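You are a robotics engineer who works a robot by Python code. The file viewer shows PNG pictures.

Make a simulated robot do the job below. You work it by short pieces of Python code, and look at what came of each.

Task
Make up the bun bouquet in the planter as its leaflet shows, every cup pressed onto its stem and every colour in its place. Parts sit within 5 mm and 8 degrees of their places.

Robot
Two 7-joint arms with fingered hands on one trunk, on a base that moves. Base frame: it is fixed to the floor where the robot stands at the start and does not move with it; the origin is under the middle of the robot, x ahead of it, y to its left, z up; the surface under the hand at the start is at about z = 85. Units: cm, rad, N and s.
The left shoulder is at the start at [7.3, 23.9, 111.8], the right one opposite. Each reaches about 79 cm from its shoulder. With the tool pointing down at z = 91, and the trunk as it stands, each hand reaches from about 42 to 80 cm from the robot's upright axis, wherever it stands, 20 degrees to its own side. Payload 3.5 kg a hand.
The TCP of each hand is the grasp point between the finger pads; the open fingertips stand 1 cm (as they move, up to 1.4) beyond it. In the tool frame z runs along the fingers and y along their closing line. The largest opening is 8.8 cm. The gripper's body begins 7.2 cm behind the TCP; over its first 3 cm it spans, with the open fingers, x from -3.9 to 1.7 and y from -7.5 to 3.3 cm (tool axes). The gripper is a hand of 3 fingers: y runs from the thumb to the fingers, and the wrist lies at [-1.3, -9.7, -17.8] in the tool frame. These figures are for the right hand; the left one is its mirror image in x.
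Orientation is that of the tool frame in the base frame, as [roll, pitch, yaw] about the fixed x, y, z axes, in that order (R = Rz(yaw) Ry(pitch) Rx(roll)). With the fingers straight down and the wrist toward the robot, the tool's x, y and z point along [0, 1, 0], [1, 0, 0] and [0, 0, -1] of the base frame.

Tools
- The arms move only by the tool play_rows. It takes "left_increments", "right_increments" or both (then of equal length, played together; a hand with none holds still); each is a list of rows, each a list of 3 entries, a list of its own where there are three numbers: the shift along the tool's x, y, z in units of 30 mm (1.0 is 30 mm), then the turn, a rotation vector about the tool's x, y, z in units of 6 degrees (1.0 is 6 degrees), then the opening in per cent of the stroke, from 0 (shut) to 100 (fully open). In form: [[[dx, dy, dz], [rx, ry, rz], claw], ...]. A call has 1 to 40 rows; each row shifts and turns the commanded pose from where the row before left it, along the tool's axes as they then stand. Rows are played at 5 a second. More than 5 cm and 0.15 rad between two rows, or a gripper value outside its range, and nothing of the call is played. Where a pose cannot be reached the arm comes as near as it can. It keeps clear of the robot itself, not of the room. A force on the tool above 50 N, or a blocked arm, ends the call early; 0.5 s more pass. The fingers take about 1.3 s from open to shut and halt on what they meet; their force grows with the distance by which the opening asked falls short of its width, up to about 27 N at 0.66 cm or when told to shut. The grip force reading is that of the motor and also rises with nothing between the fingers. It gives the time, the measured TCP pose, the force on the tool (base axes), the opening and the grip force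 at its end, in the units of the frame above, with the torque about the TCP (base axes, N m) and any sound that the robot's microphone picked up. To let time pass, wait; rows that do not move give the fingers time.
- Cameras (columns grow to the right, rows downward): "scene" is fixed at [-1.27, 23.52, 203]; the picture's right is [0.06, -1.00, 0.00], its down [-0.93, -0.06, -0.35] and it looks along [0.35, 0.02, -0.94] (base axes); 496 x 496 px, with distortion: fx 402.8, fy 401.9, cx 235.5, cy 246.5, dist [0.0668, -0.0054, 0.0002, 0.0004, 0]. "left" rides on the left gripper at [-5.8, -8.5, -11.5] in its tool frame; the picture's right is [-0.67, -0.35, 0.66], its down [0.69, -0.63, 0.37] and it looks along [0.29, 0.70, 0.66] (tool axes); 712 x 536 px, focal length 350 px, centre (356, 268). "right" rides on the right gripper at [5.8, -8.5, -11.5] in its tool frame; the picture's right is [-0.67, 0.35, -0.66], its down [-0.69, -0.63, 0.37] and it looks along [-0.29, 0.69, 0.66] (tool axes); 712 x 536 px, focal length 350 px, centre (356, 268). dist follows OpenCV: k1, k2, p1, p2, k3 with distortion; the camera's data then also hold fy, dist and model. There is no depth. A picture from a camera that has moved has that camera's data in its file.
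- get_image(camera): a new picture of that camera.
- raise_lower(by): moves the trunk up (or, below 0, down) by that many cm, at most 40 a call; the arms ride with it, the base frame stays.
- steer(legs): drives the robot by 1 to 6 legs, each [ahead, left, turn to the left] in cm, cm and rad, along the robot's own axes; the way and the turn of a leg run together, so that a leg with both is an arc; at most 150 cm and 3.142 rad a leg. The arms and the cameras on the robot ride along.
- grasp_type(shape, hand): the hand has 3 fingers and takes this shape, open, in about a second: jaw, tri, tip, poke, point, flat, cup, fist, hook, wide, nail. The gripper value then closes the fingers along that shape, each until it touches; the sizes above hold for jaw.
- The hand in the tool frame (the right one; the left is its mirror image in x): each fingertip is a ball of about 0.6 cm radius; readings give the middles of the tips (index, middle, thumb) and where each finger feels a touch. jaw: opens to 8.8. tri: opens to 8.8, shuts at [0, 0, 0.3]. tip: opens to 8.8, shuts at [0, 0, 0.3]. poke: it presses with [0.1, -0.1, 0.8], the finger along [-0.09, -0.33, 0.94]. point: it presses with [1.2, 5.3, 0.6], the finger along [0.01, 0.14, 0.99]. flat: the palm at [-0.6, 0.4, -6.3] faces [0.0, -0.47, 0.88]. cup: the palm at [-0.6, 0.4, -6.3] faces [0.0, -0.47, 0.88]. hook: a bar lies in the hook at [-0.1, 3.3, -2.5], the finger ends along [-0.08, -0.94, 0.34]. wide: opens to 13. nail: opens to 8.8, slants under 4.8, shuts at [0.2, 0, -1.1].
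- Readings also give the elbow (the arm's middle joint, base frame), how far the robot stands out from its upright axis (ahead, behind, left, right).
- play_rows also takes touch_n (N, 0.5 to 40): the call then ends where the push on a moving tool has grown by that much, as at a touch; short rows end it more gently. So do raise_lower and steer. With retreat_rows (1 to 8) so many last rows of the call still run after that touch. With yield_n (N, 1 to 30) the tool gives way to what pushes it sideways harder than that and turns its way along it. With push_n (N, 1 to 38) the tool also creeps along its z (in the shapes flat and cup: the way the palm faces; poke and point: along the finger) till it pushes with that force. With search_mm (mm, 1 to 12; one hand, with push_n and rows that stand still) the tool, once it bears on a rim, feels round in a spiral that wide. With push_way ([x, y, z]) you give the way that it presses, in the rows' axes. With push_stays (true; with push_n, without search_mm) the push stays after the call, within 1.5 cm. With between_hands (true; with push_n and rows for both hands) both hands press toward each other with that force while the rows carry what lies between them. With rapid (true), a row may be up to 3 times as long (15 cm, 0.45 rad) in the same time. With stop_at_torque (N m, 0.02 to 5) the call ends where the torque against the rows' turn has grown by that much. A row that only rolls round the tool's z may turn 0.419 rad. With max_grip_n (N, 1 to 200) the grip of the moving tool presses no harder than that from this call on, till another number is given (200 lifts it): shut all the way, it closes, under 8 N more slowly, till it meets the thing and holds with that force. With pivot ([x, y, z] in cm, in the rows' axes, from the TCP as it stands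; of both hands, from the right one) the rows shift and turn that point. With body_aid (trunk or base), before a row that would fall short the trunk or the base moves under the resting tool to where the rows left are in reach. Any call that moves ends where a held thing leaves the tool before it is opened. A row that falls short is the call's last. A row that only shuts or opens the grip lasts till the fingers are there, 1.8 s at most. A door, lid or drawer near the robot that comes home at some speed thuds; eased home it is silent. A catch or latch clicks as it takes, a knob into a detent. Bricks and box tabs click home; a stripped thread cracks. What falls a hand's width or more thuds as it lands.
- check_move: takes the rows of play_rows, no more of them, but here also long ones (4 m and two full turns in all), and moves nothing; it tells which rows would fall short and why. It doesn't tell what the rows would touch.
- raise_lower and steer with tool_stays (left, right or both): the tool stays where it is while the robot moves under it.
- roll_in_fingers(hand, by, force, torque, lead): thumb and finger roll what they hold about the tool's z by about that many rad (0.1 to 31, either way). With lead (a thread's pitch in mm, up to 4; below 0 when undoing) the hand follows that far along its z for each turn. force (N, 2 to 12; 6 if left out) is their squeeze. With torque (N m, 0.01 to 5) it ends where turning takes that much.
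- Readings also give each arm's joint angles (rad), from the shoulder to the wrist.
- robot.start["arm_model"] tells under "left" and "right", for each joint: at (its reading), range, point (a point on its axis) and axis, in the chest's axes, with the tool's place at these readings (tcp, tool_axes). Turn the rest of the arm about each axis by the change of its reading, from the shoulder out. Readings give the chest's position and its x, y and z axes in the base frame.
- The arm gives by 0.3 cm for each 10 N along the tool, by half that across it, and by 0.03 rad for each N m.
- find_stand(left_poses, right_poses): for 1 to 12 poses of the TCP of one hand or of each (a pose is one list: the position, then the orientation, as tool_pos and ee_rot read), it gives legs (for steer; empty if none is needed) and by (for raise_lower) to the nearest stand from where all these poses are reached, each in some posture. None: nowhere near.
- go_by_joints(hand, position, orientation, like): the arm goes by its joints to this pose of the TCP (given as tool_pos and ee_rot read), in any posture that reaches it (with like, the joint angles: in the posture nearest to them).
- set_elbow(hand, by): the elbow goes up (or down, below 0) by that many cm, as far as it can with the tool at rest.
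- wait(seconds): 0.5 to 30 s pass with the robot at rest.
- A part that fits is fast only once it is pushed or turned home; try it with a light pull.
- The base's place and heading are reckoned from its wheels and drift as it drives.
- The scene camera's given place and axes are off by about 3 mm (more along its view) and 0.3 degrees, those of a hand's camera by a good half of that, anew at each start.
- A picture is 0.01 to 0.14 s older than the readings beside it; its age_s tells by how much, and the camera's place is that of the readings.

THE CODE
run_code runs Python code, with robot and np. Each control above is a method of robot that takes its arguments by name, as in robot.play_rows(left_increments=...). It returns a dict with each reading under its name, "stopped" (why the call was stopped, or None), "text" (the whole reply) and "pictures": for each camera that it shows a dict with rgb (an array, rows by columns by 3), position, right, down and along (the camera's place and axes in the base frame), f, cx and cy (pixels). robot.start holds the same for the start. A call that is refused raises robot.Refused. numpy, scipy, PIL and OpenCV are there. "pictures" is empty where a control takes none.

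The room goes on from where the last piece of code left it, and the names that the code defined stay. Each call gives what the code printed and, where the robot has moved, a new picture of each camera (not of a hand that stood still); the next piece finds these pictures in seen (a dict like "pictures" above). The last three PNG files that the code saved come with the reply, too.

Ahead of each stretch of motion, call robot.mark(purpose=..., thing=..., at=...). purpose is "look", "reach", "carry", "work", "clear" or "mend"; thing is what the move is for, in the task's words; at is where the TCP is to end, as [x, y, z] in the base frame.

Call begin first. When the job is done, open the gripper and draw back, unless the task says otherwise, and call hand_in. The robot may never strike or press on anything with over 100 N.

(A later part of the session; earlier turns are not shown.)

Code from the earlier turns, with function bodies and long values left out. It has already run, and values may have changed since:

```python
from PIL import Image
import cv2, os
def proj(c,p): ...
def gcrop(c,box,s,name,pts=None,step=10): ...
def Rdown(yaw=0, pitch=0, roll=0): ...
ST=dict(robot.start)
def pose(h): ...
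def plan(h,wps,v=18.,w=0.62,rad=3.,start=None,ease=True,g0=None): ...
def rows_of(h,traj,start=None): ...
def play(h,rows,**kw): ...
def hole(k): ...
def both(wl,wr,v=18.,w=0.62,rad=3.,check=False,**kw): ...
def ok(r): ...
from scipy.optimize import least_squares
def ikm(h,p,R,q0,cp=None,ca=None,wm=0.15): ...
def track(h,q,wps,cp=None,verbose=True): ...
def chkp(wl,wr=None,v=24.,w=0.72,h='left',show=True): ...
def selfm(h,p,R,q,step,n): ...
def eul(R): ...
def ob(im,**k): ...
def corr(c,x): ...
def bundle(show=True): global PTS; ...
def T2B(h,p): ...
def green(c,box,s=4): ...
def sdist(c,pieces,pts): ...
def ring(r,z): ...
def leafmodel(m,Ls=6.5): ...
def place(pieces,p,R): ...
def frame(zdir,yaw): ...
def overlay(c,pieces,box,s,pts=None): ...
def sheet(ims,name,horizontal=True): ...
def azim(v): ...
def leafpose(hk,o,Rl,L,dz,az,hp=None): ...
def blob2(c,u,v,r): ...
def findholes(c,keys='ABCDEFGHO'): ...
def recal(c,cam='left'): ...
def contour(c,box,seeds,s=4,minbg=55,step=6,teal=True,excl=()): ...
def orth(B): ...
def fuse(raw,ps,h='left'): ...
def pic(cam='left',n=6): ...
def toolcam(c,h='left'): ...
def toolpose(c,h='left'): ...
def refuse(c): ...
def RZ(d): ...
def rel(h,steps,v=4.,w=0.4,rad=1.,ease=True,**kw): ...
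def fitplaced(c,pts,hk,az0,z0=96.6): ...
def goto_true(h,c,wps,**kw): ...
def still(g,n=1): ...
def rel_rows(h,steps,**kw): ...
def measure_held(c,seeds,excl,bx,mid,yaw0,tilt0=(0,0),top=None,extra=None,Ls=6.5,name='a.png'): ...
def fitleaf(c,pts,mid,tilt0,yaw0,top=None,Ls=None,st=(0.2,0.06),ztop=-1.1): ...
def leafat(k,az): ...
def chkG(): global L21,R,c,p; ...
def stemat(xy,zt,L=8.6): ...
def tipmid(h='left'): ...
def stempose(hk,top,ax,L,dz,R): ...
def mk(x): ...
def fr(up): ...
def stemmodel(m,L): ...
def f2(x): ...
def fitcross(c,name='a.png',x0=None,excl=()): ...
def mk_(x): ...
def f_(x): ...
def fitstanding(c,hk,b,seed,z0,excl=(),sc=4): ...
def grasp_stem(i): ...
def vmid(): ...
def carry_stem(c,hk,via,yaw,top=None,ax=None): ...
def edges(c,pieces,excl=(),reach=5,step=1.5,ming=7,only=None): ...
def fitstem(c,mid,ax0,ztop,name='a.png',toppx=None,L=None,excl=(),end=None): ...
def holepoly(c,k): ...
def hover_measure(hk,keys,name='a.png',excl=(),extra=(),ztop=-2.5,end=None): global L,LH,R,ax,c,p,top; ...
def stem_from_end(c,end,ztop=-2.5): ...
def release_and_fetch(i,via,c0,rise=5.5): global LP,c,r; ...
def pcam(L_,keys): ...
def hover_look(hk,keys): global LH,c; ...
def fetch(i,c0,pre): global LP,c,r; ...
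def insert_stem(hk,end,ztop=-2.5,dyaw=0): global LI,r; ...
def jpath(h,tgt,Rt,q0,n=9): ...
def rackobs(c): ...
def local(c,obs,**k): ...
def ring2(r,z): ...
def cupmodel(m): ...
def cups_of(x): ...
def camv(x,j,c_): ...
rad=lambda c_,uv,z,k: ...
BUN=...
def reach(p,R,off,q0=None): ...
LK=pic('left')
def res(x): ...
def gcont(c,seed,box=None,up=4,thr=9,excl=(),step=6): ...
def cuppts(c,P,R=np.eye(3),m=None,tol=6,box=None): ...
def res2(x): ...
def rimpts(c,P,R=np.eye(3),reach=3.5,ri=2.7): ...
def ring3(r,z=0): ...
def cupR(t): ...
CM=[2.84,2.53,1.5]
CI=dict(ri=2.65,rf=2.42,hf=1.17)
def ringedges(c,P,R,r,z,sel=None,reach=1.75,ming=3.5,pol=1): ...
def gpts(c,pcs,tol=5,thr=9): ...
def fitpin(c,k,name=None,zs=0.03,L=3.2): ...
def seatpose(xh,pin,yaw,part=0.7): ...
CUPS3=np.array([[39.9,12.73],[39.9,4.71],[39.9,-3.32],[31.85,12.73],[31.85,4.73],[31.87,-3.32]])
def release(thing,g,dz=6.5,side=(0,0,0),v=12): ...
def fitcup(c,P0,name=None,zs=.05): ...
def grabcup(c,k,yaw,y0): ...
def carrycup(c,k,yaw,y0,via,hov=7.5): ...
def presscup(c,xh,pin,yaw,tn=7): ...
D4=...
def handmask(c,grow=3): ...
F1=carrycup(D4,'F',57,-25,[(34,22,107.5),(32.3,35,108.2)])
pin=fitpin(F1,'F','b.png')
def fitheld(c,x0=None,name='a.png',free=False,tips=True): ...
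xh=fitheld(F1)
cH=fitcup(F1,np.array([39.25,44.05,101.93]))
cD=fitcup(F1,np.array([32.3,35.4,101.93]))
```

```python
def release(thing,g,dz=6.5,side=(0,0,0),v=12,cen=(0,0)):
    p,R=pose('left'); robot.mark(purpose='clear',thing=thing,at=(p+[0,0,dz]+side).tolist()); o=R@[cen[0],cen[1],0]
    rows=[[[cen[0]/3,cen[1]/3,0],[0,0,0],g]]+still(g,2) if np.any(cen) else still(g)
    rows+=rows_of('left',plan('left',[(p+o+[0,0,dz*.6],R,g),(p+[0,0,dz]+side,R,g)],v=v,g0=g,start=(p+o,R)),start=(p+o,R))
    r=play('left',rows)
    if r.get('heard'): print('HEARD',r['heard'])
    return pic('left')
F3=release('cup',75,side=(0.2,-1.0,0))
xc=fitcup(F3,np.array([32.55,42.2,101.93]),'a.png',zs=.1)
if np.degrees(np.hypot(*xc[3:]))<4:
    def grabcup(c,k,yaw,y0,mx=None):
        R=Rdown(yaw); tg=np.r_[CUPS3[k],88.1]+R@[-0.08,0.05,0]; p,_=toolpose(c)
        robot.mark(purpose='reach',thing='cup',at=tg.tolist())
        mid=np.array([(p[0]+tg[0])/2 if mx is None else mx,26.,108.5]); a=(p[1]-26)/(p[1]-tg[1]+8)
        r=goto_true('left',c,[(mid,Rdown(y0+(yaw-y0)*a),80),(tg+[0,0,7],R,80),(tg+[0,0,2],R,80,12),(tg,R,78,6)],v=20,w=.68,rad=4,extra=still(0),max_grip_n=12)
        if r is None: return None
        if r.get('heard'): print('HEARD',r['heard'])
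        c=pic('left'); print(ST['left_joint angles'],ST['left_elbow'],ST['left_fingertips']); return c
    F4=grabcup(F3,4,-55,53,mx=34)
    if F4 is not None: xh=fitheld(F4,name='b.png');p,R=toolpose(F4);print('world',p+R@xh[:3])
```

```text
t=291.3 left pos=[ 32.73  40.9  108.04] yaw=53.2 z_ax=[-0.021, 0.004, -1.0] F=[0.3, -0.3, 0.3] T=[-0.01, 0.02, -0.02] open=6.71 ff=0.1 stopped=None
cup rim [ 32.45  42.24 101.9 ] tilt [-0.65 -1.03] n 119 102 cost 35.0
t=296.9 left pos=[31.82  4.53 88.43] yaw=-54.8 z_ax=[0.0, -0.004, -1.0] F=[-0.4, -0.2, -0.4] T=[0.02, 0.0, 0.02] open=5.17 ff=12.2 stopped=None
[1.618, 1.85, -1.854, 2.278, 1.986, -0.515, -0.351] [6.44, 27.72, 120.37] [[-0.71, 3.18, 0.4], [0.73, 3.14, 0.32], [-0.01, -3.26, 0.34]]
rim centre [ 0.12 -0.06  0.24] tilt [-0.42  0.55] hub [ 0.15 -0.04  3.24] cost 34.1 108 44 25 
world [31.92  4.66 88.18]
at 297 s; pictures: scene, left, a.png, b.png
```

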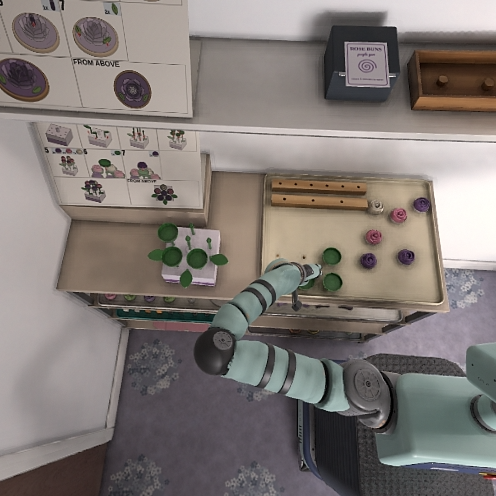

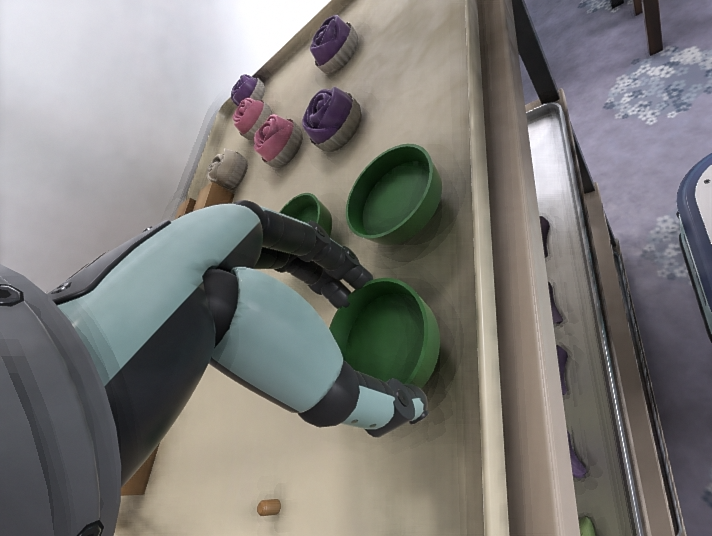

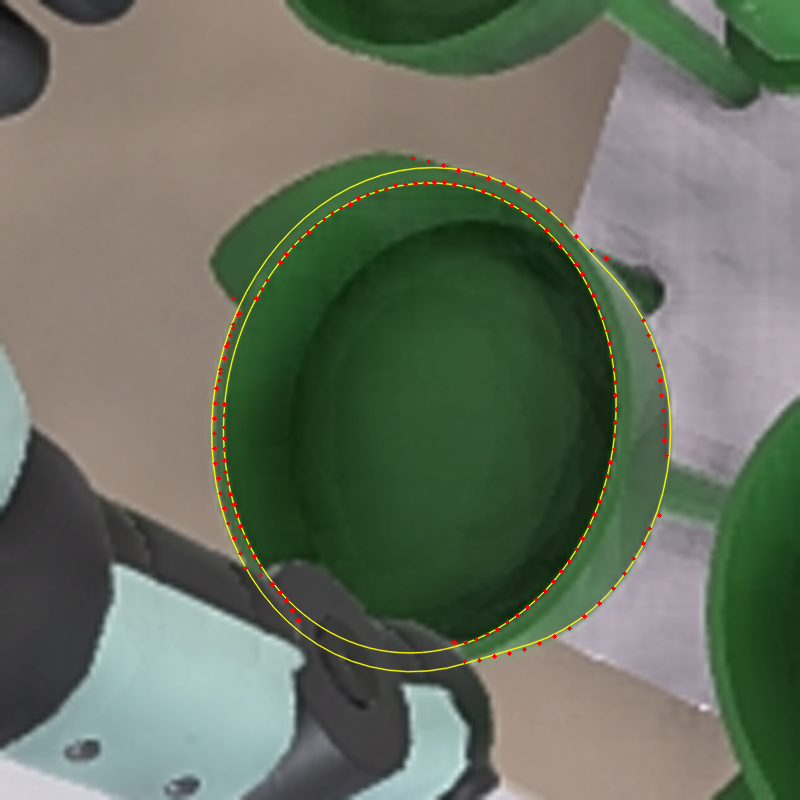

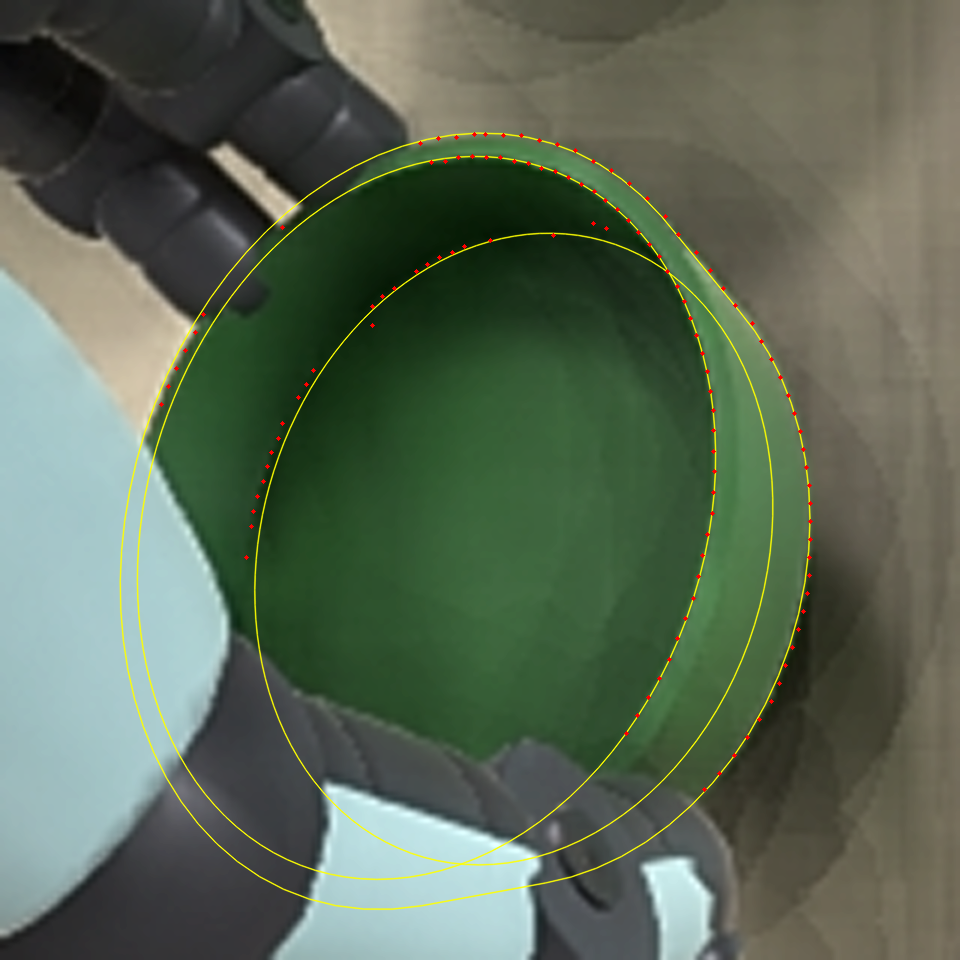

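```python
r=rel('left',[([0,0,-0.42],None,0)],v=1.2,ease=False,max_grip_n=3)
r=play('left',still(0),max_grip_n=12)
F5=pic('left'); xh=fitheld(F5,name='b.png');p,R=toolpose(F5);print('world',p+R@xh[:3],ST['left_fingertips'])
```

```text
t=297.8 left pos=[31.9   4.48 88.14] yaw=-54.8 z_ax=[0.0, -0.004, -1.0] F=[-0.5, 0.2, 3.9] T=[0.01, -0.02, 0.0] open=5.06 ff=3.4 stopped=None
t=298.5 left pos=[31.75  4.56 88.04] yaw=-54.9 z_ax=[0.0, -0.004, -1.0] F=[-0.5, -0.1, 2.0] T=[0.0, 0.0, 0.03] open=4.79 ff=12.2 stopped=None
rim centre [ 0.14 -0.05 -0.04] tilt [-0.8   0.12] hub [ 0.15 -0.01  2.96] cost 30.2 106 43 21 
world [31.91  4.7  88.04] [[-0.66, 2.97, 0.31], [0.64, 3.08, 0.28], [-0.14, -3.22, 0.18]]
at 298 s; pictures: scene, left, b.png
```

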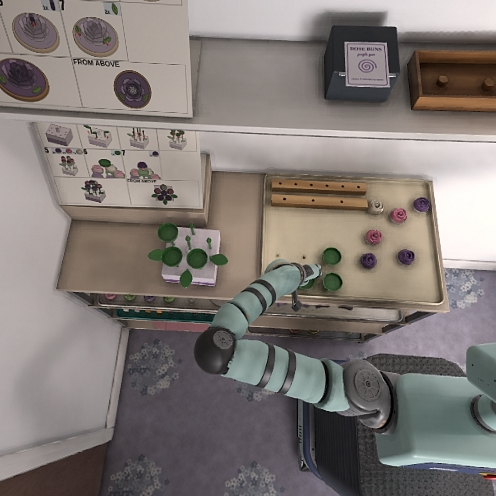

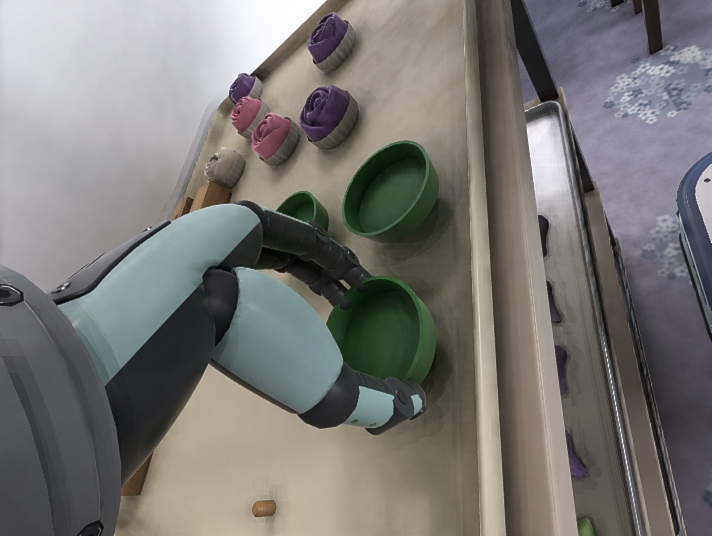

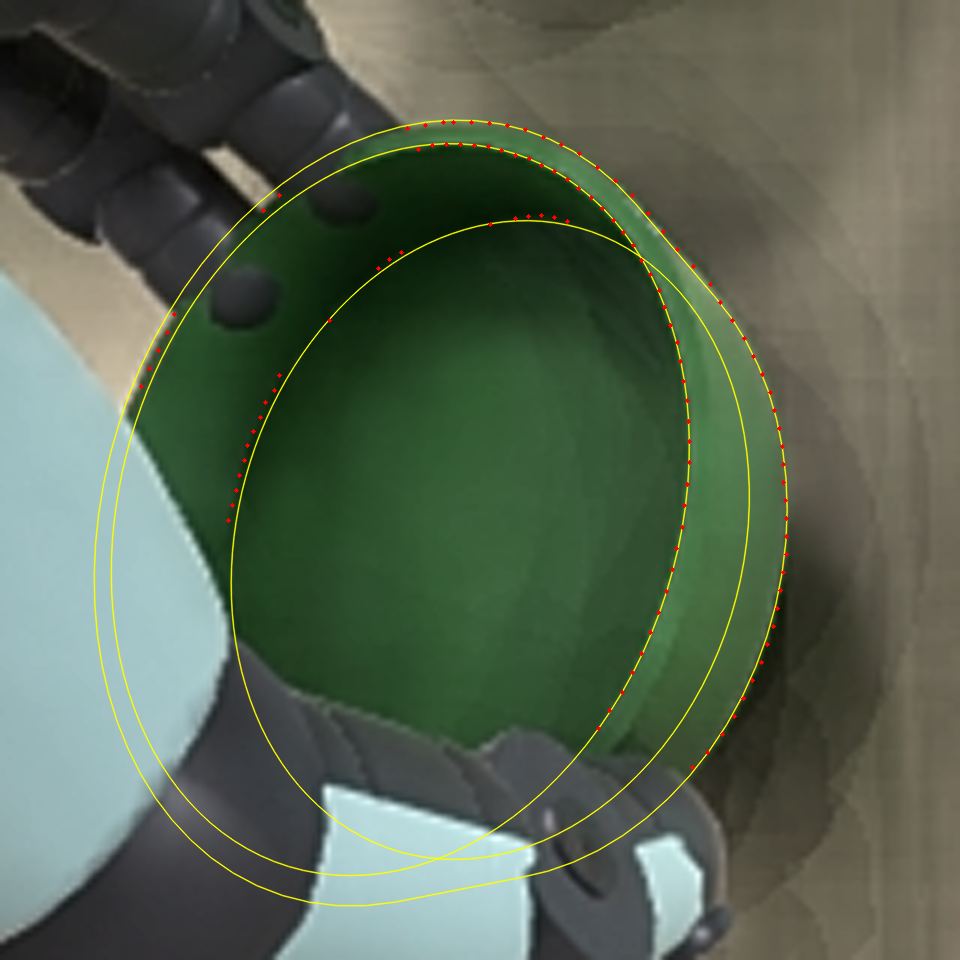

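```python
A1=carrycup(F5,'A',45,-55,[(37.5,19,107),(42,31,108.3)])
xh=fitheld(A1); pin=fitpin(A1,'A','b.png')
```

```text
t=302.9 left pos=[ 42.87  38.27 107.68] yaw=44.9 z_ax=[-0.005, -0.0, -1.0] F=[-0.1, -0.1, -1.1] T=[-0.01, -0.03, 0.0] open=4.78 ff=12.1 stopped=None
[1.684, 1.85, -1.445, 1.395, 1.819, -1.4, 1.162] [6.48, 27.13, 121.87] [[-0.66, 2.97, 0.31], [0.64, 3.08, 0.28], [-0.14, -3.22, 0.18]]
rim centre [ 0.24 -0.02 -0.  ] tilt [-0.75 -0.26] hub [0.22 0.02 3.  ] cost 23.1 107 43 18 
pin A [ 42.85  38.44 100.34] lean off [0.03 0.07] n 65 cost 9.3
at 303 s; pictures: scene, left, a.png, b.png
```

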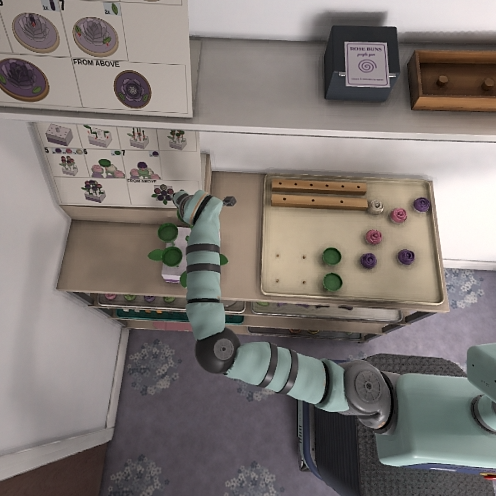

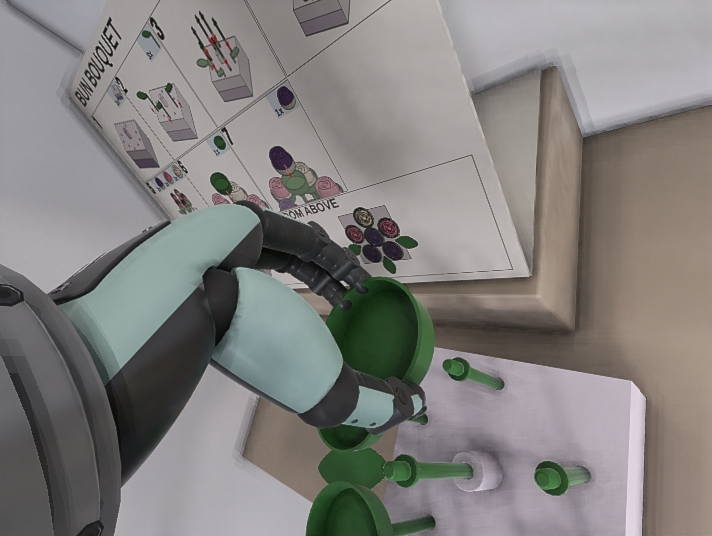

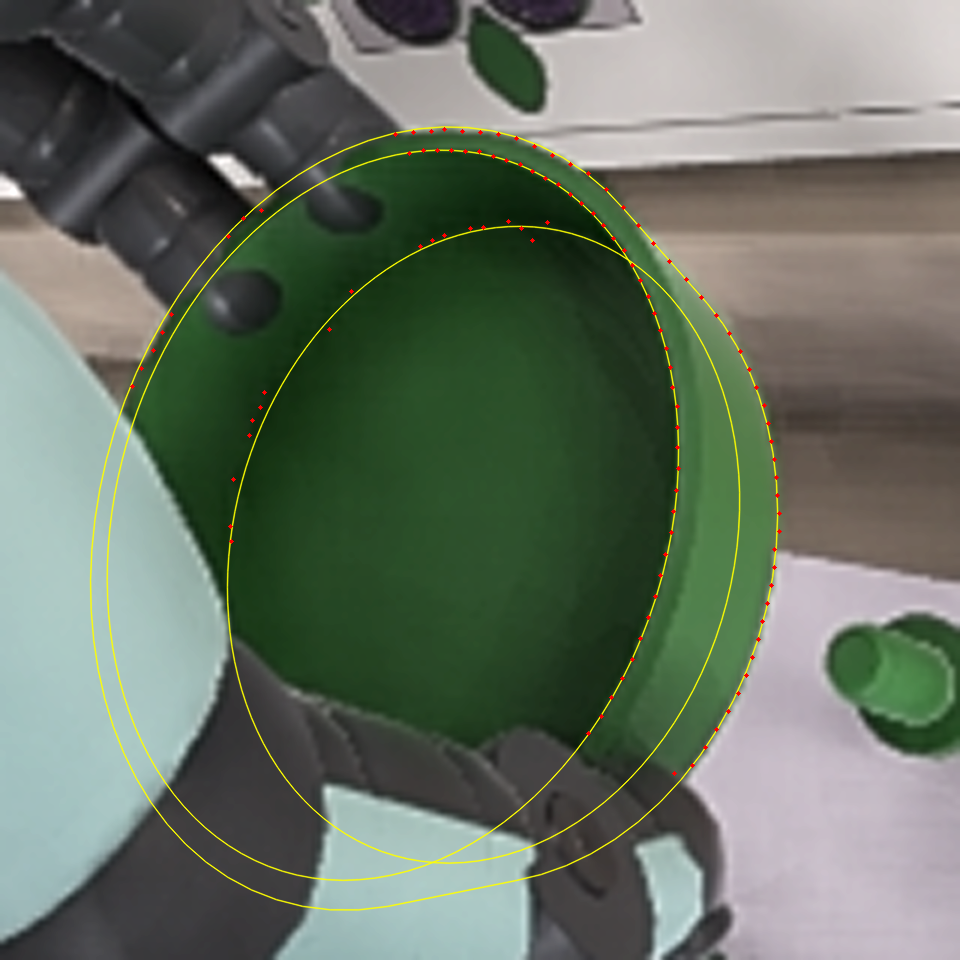

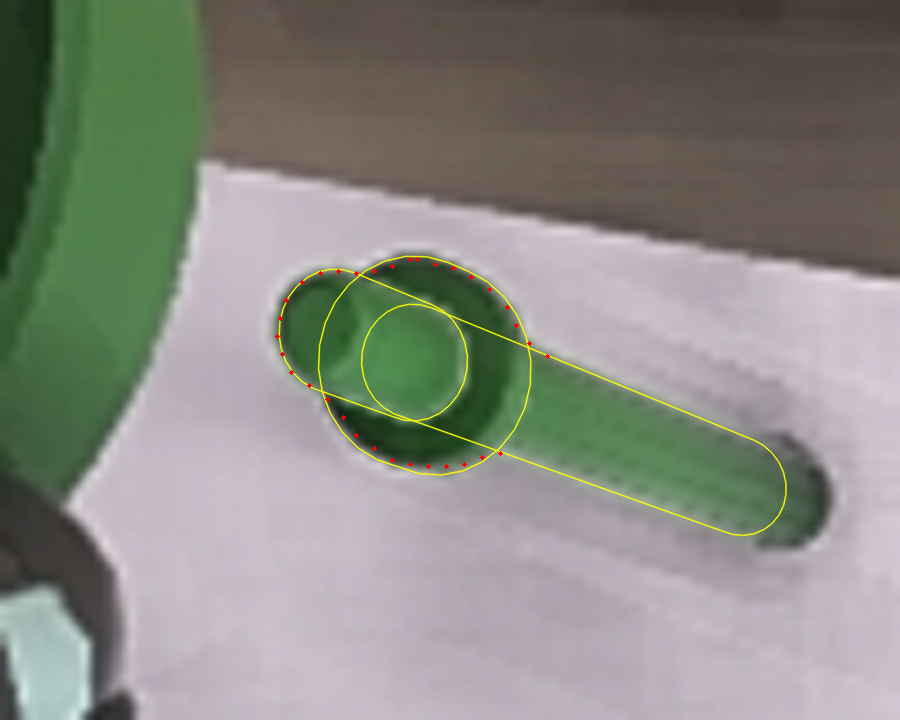

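```python
def grabcup(c,k,yaw,y0,mx=None,mz=108.5):
    R=Rdown(yaw); tg=np.r_[CUPS3[k],88.05]+R@[-0.1,0.05,0]; p,_=toolpose(c)
    robot.mark(purpose='reach',thing='cup',at=tg.tolist())
    mid=np.array([(p[0]+tg[0])/2 if mx is None else mx,26.,mz]); a=(p[1]-26)/(p[1]-tg[1]+8)
    r=goto_true('left',c,[(mid,Rdown(y0+(yaw-y0)*a),80),(tg+[0,0,7],R,80),(tg+[0,0,2.2],R,80,12)],v=20,w=.68,rad=4)
    if r is None: return None
    c=pic('left',3)
    r=goto_true('left',c,[(tg,R,78)],v=6,extra=still(0),max_grip_n=12)
    if r.get('heard'): print('HEARD',r['heard'])
    c=pic('left'); print(ST['left_joint angles'],ST['left_elbow'],ST['left_fingertips']); return c
A2,snd,rim=presscup(A1,xh,pin,45,tn=6)
if snd=='snap' and rim[2]<102.2:
    A3=release('cup',76,side=(0.2,-1.0,0))
    xc=fitcup(A3,np.array([42.85,38.45,101.93]),'a.png',zs=.1)
    if np.degrees(np.hypot(*xc[3:]))<4:
        A4=grabcup(A3,5,-62,45,mx=40)
        if A4 is not None: xh=fitheld(A4,name='b.png');p,R=toolpose(A4);print('world',p+R@xh[:3])
```

```text
t=307.5 left pos=[ 42.87  38.37 101.79] yaw=45.2 z_ax=[-0.003, -0.005, -1.0] F=[0.7, 0.0, 3.4] T=[0.07, -0.03, -0.02] open=4.69 ff=11.8 stopped=stopped in row 20 (left hand): the force on the tool changed by as much as was asked; the commanded pose now lies on the row's line, as far along as the tool got
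rim centre [0.26 0.04 0.02] tilt [-1.43 -0.83] hub [0.22 0.11 3.02] cost 22.8 100 42 26 
HEARD snap | from first contact [-0.08  0.06 -1.58] rim world [ 42.78  38.55 101.73] [-0.03 -0.    1.  ]
t=309.9 left pos=[ 43.19  37.27 108.2 ] yaw=45.2 z_ax=[-0.005, -0.006, -1.0] F=[-0.4, -0.7, -1.0] T=[-0.03, -0.01, 0.01] open=6.68 ff=0.0 stopped=None
cup rim [ 42.76  38.38 101.96] tilt [-0.26 -0.35] n 142 91 cost 12.9
t=313.7 left pos=[31.86 -3.53 90.4 ] yaw=-62.3 z_ax=[-0.0, 0.003, -1.0] F=[-0.4, 0.2, 0.2] T=[0.0, -0.02, 0.01] open=6.95 ff=0.1 stopped=None
t=316.3 left pos=[31.55 -3.33 88.01] yaw=-62.3 z_ax=[0.001, 0.001, -1.0] F=[-0.2, -1.3, 0.3] T=[-0.02, 0.01, -0.04] open=4.76 ff=12.0 stopped=None
[1.452, 1.635, -1.607, 2.346, 1.653, -0.571, 0.059] [12.2, 26.45, 118.29] [[-0.7, 2.81, 0.31], [0.61, 3.02, 0.29], [-0.02, -3.07, 0.36]]
rim centre [ 0.26 -0.01 -0.29] tilt [-1.91  0.18] hub [0.26 0.09 2.71] cost 22.6 103 40 26 
world [31.87 -3.21 88.16]
at 316 s; pictures: scene, left, a.png, b.png
```

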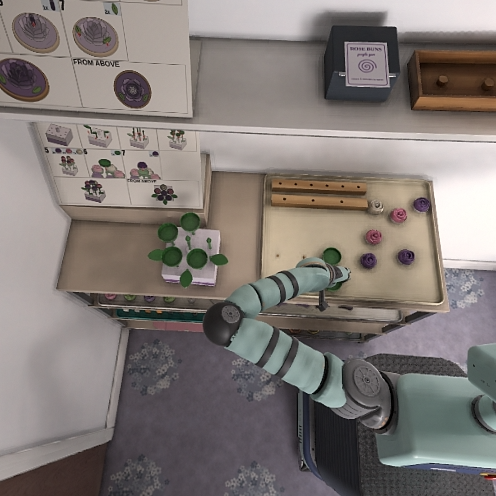

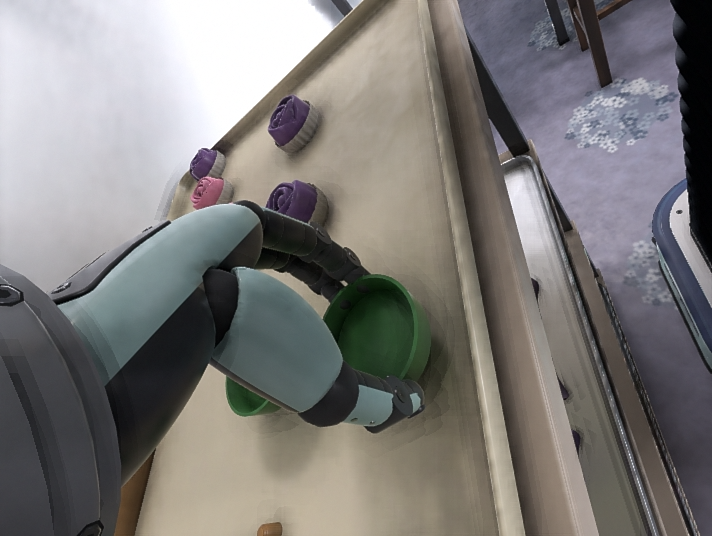

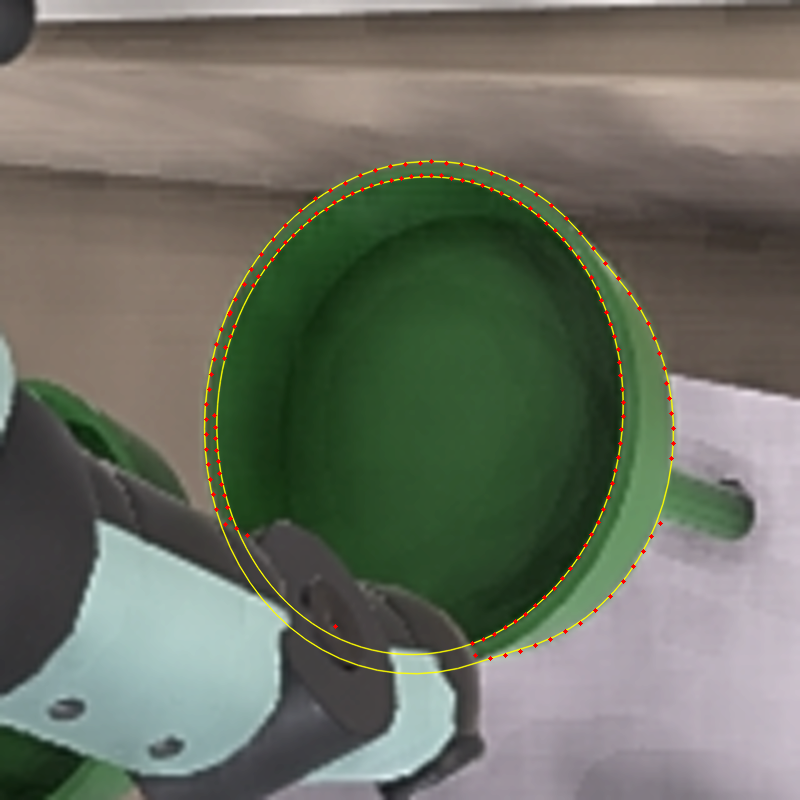

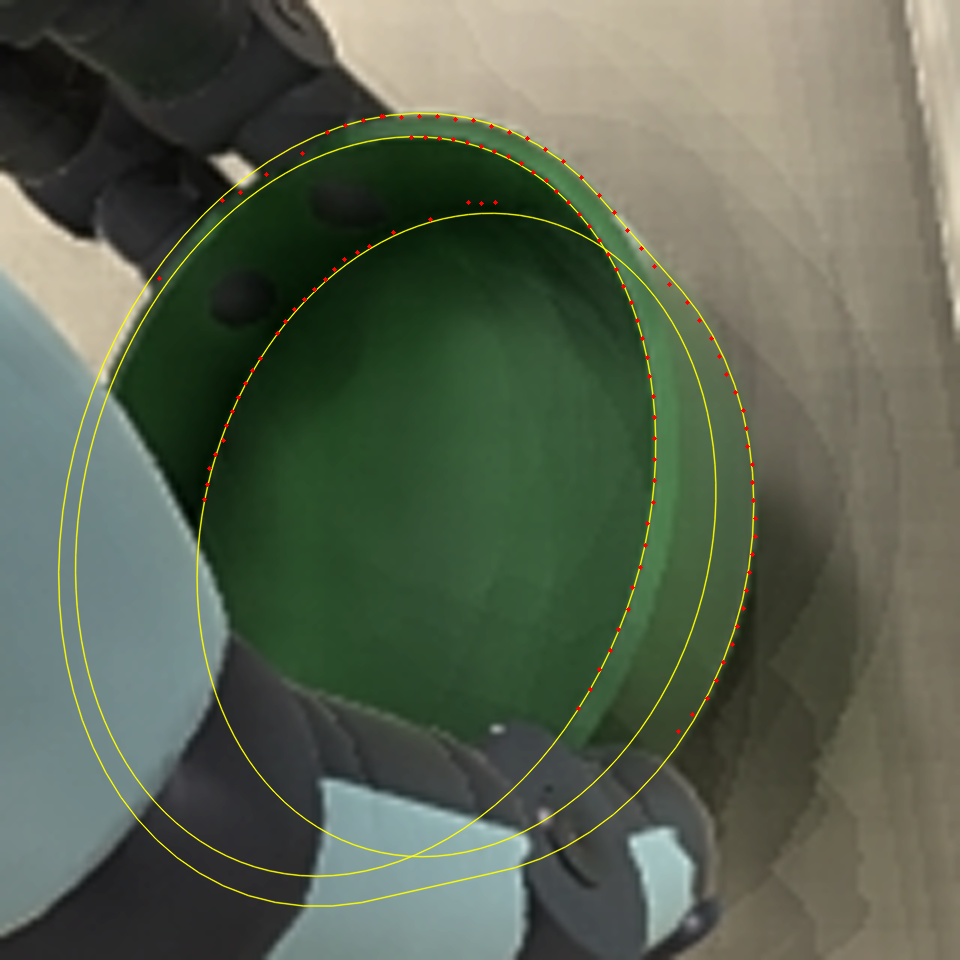

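```python
B1=carrycup(A4,'B',12,-62,[(36,10,102),(38.3,24,107.8)])
xh=fitheld(B1); pin=fitpin(B1,'B','b.png')
for q in([42.76,38.4],[32.25,35.45]):
    d=np.array(q)-pin[:2]; print(np.linalg.norm(d),np.degrees(np.arctan2(d[1],d[0])))
```

```text
t=319.9 left pos=[ 38.36  33.11 107.65] yaw=12.4 z_ax=[-0.004, -0.001, -1.0] F=[-0.2, -0.1, 0.2] T=[0.0, 0.0, -0.02] open=4.71 ff=12.6 stopped=None
[1.614, 2.066, -1.401, 1.62, 2.117, -1.182, 0.489] [0.47, 27.3, 122.29] [[-0.66, 2.75, 0.54], [0.61, 3.02, 0.29], [-0.02, -3.07, 0.36]]
rim centre [ 0.31  0.04 -0.25] tilt [-2.02  1.32] hub [0.38 0.15 2.75] cost 28.3 102 41 20 
pin B [ 38.66  33.04 100.34] lean off [ 0.   -0.07] n 64 cost 11.1
6.7497233014355125 52.629890454602766
6.852540279001845 159.37134403512422
at 320 s; pictures: scene, left, a.png, b.png
```

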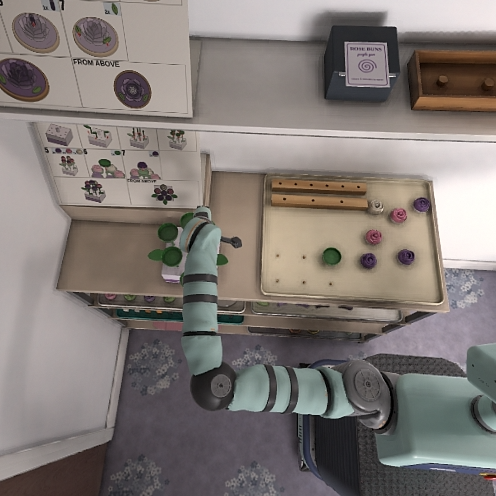

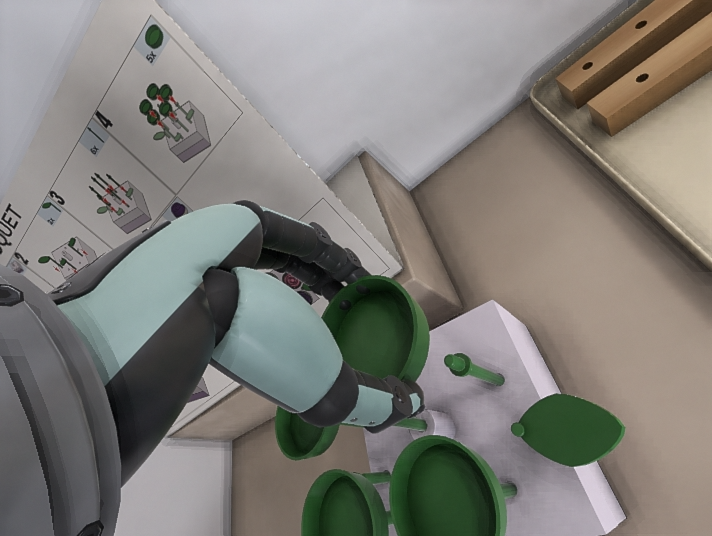

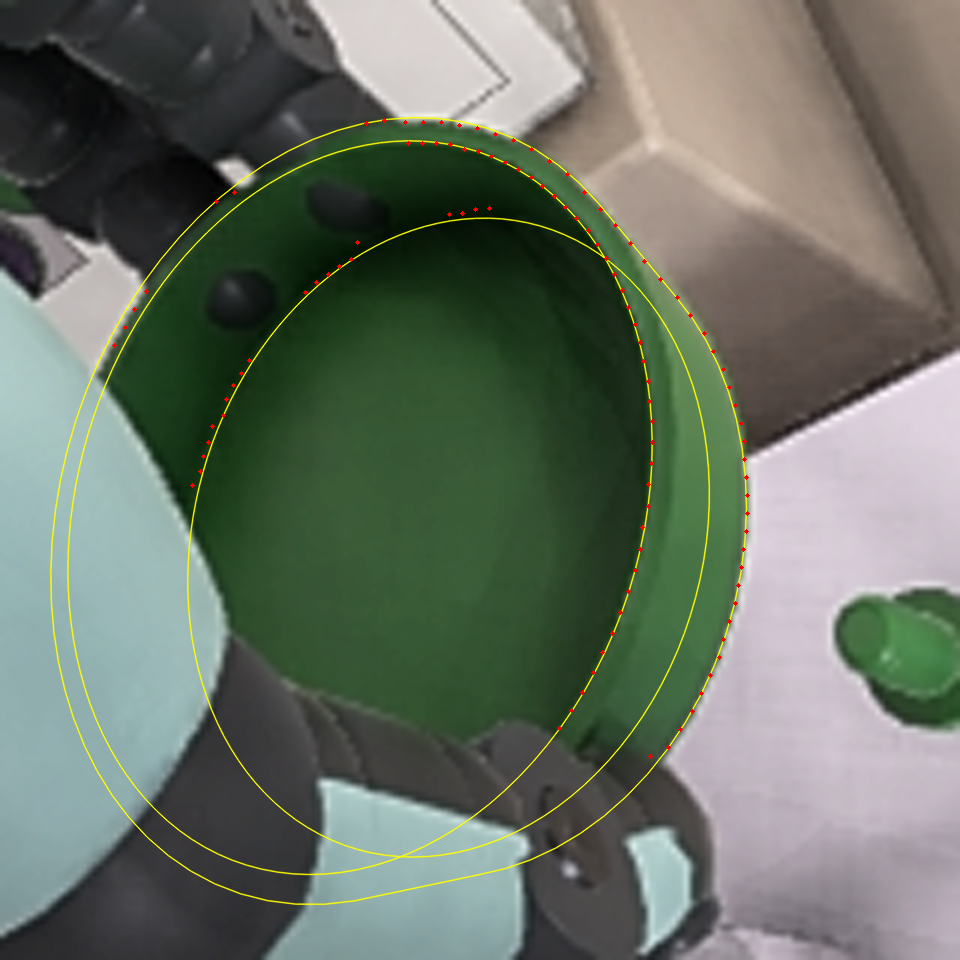

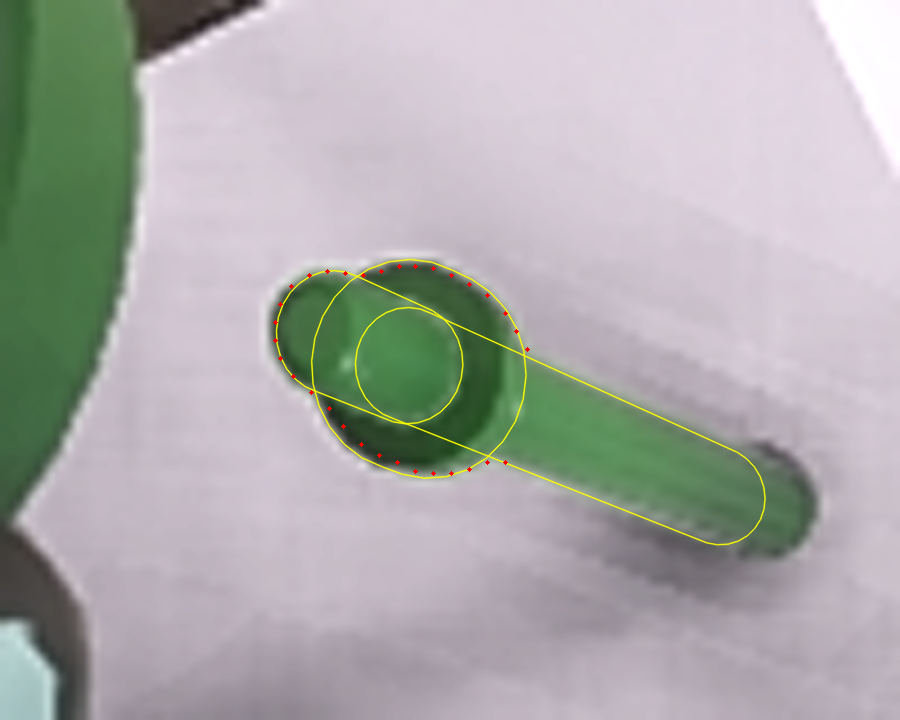

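```python
B2,snd,rim=presscup(B1,xh,pin,12,tn=6)
if snd=='snap' and rim[2]<102.2:
    B3=release('cup',75,side=(0.2,-1.0,0))
    xc=fitcup(B3,np.array([38.66,33.05,101.93]),'a.png',zs=.1)
```

```text
t=324.7 left pos=[ 38.7   32.69 101.51] yaw=11.8 z_ax=[-0.014, -0.016, -1.0] F=[0.8, 0.6, 2.9] T=[0.02, -0.09, 0.04] open=4.65 ff=12.3 stopped=stopped in row 22 (left hand): the force on the tool changed by as much as was asked; the commanded pose now lies on the row's line, as far along as the tool got
rim centre [ 0.38  0.09 -0.26] tilt [-2.77  0.22] hub [0.39 0.23 2.73] cost 29.0 96 40 15 
HEARD snap | from first contact [ 0.04 -0.04 -1.59] rim world [ 38.71  33.05 101.76] [-0.03  0.    1.  ]
t=327.4 left pos=[ 38.8   31.6  107.74] yaw=12.0 z_ax=[-0.018, -0.018, -1.0] F=[0.3, -0.7, -0.2] T=[-0.02, 0.0, -0.01] open=6.63 ff=0.1 stopped=None
cup rim [ 38.52  33.09 101.94] tilt [-0.42 -0.64] n 122 81 cost 19.2
at 327 s; pictures: scene, left, a.png
```

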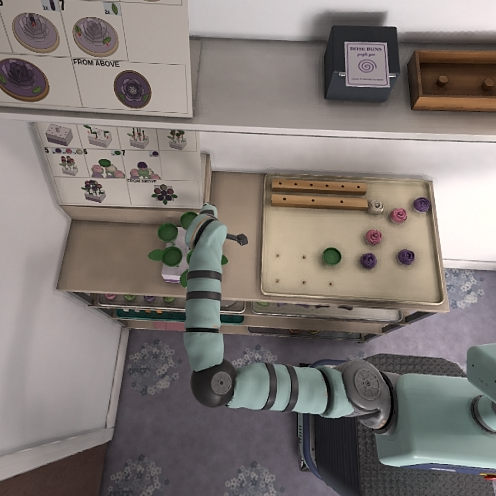

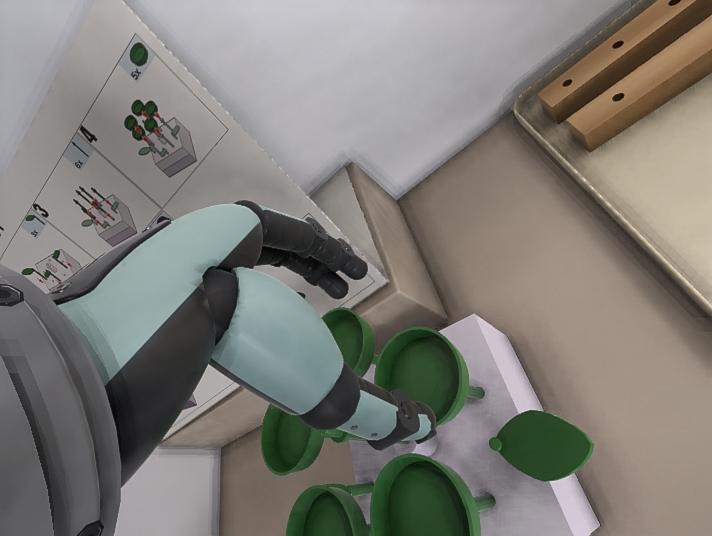

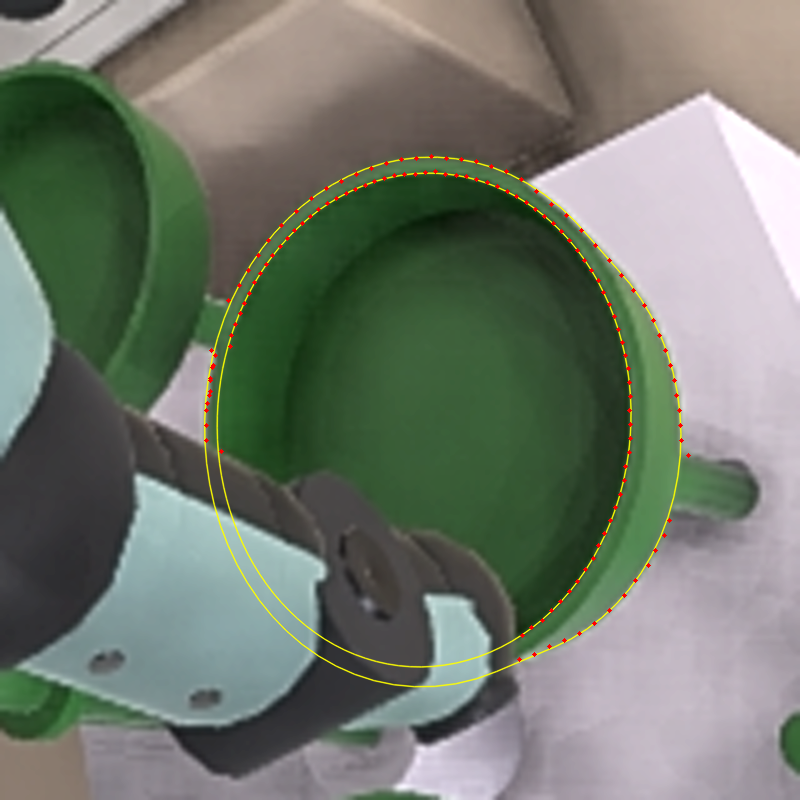

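```python
def bunmodel(m):
    rb,rc,hc,r1,r2,h2=m[:6]
    return [np.r_[ring2(rb,0),ring2(rc,hc)],np.r_[ring2(r1,hc),ring2(r2,h2)]]
BM=[2.05,2.3,1.1,2.2,1.8,2.7]
BUN2={k:np.array(v)+[-0.1,0.18] for k,v in BUN.items()}
pcs=sum([place(bunmodel(BM),np.r_[v,85.2],np.eye(3)) for v in BUN2.values()],[])
Image.fromarray(overlay(F4,pcs,(195,5,375,195),5.5)).save('a.png')
gcrop(F4,(195,5,375,195),5.5,'b.png')
Image.fromarray(overlay(LK,pcs,(340,70,500,210),6)).save('c.png')
```

```text
at 327 s; pictures: a.png, b.png, c.png
```

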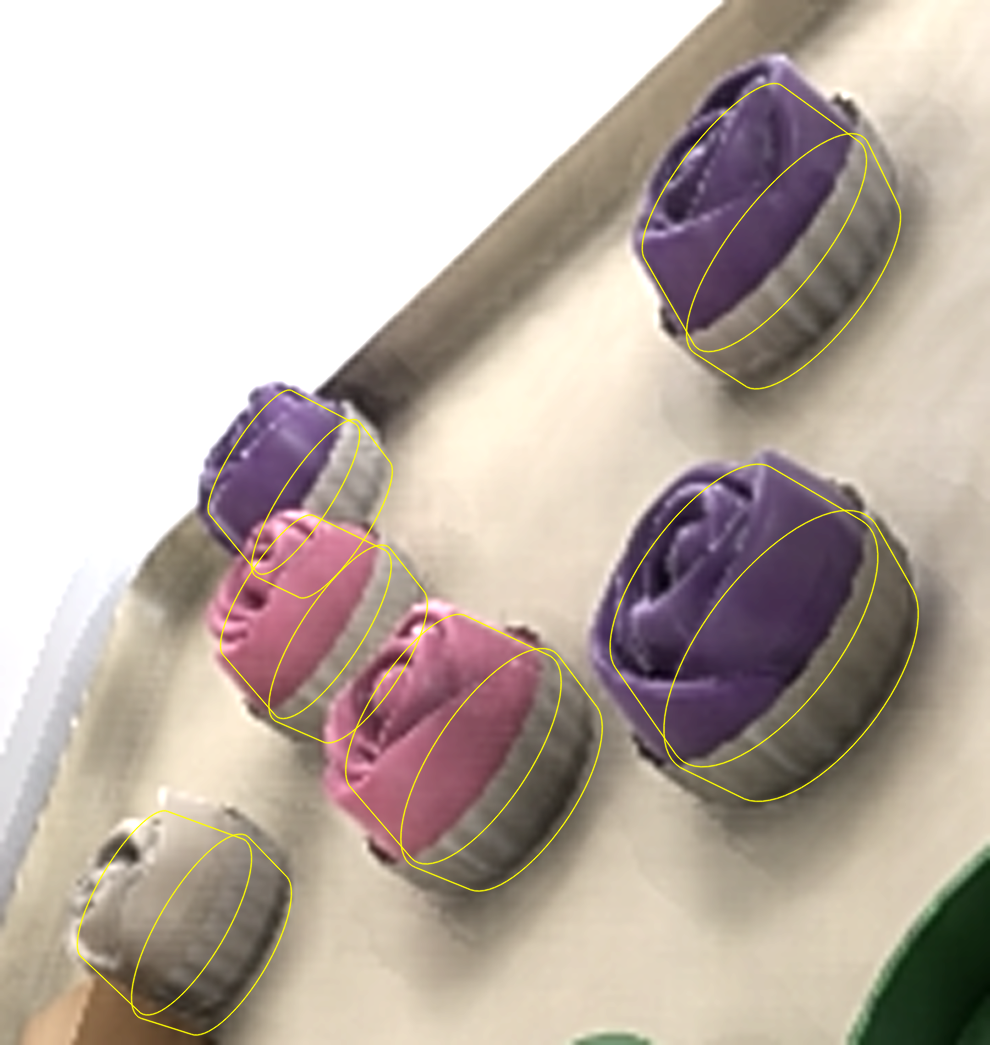

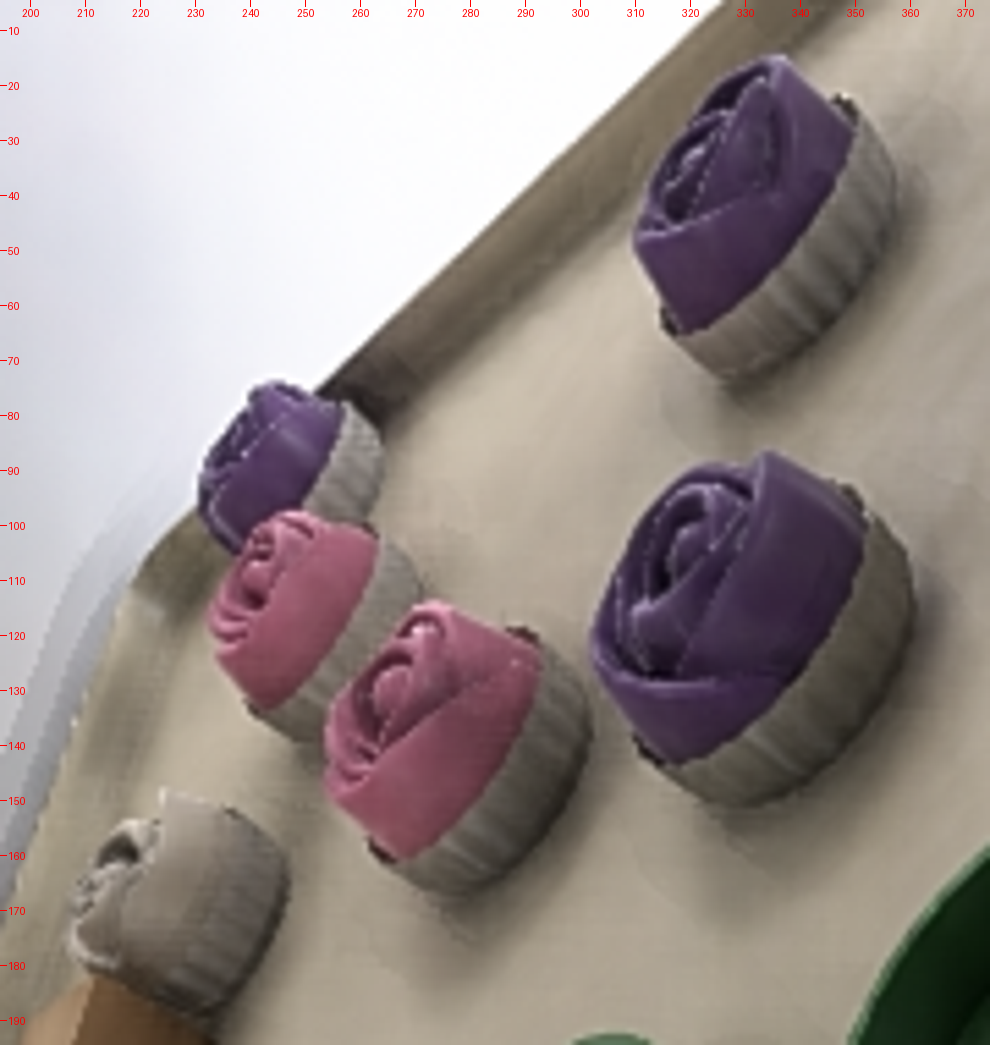

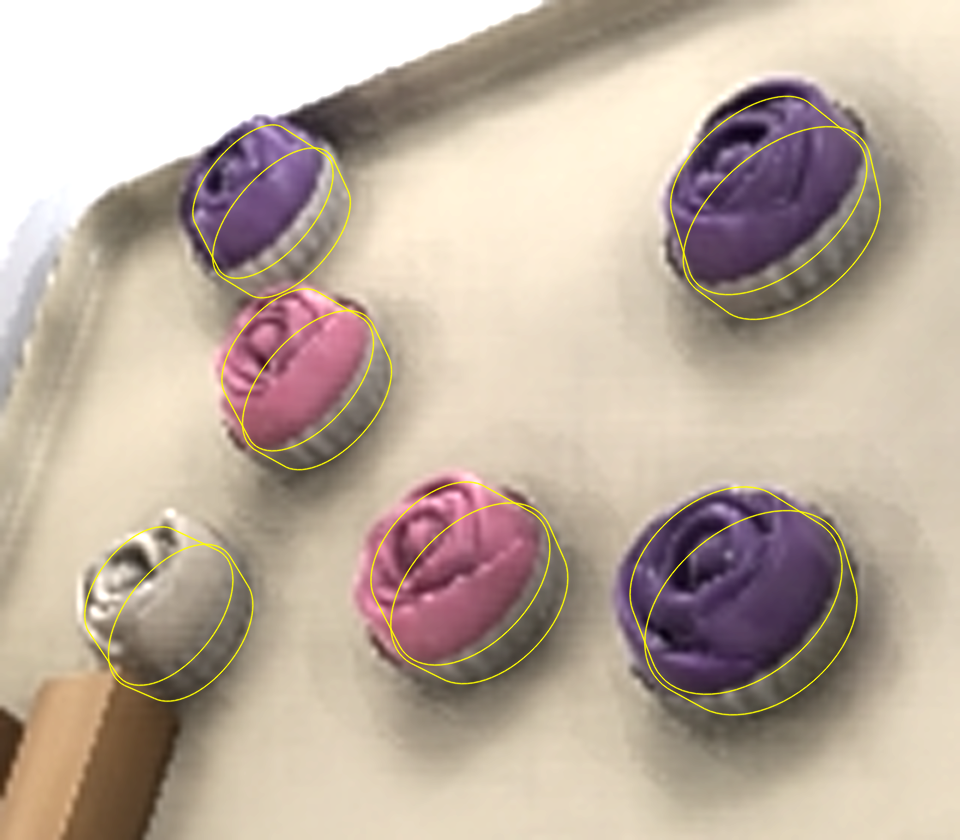

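```python
BM=[2.05,2.42,1.3,2.25,1.9,2.9]
def tobun(c,name,yaw,y0,via,hov=4.0):
    R=Rdown(yaw); tg=np.r_[BUN2[name],87.6]; p,_=toolpose(c)
    robot.mark(purpose='reach',thing={'pu':'purple','pi':'pink','cr':'cream'}[name[:2]]+' bun',at=tg.tolist())
    pts=[p]+[np.array(v,float) for v in via]+[tg+[0,0,hov+4]]; d=np.r_[0,np.cumsum(np.linalg.norm(np.diff(pts,axis=0),axis=1))]
    wps=[(pts[i],Rdown(y0+(yaw-y0)*d[i]/d[-1]),76) for i in range(1,len(pts))]+[(tg+[0,0,hov],R,76,12)]
    r=goto_true('left',c,wps,v=21,w=.68,rad=5)
    if r is None: return None
    if r.get('heard'): print('HEARD',r['heard'])
    c=pic('left'); print(ST['left_joint angles'],ST['left_elbow']); return c
U1=tobun(B3,'purpL',-20,12,[(39,22,107.5)])
uv=proj(U1,np.r_[BUN2['purpL'],86.5]).astype(int); box=(uv[0]-75,uv[1]-75,uv[0]+75,uv[1]+75)
Image.fromarray(overlay(U1,place(bunmodel(BM),np.r_[BUN2['purpL'],85.2],np.eye(3)),box,6)).save('a.png')
```

```text
t=331.3 left pos=[ 39.59 -14.73  91.94] yaw=-19.8 z_ax=[-0.001, -0.001, -1.0] F=[-0.8, -0.4, 0.2] T=[0.01, -0.01, 0.03] open=6.63 ff=0.2 stopped=None
[1.566, 1.108, -1.381, 2.265, 1.302, -1.398, 1.73] [25.6, 17.67, 114.84]
at 331 s; pictures: scene, left, a.png
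```

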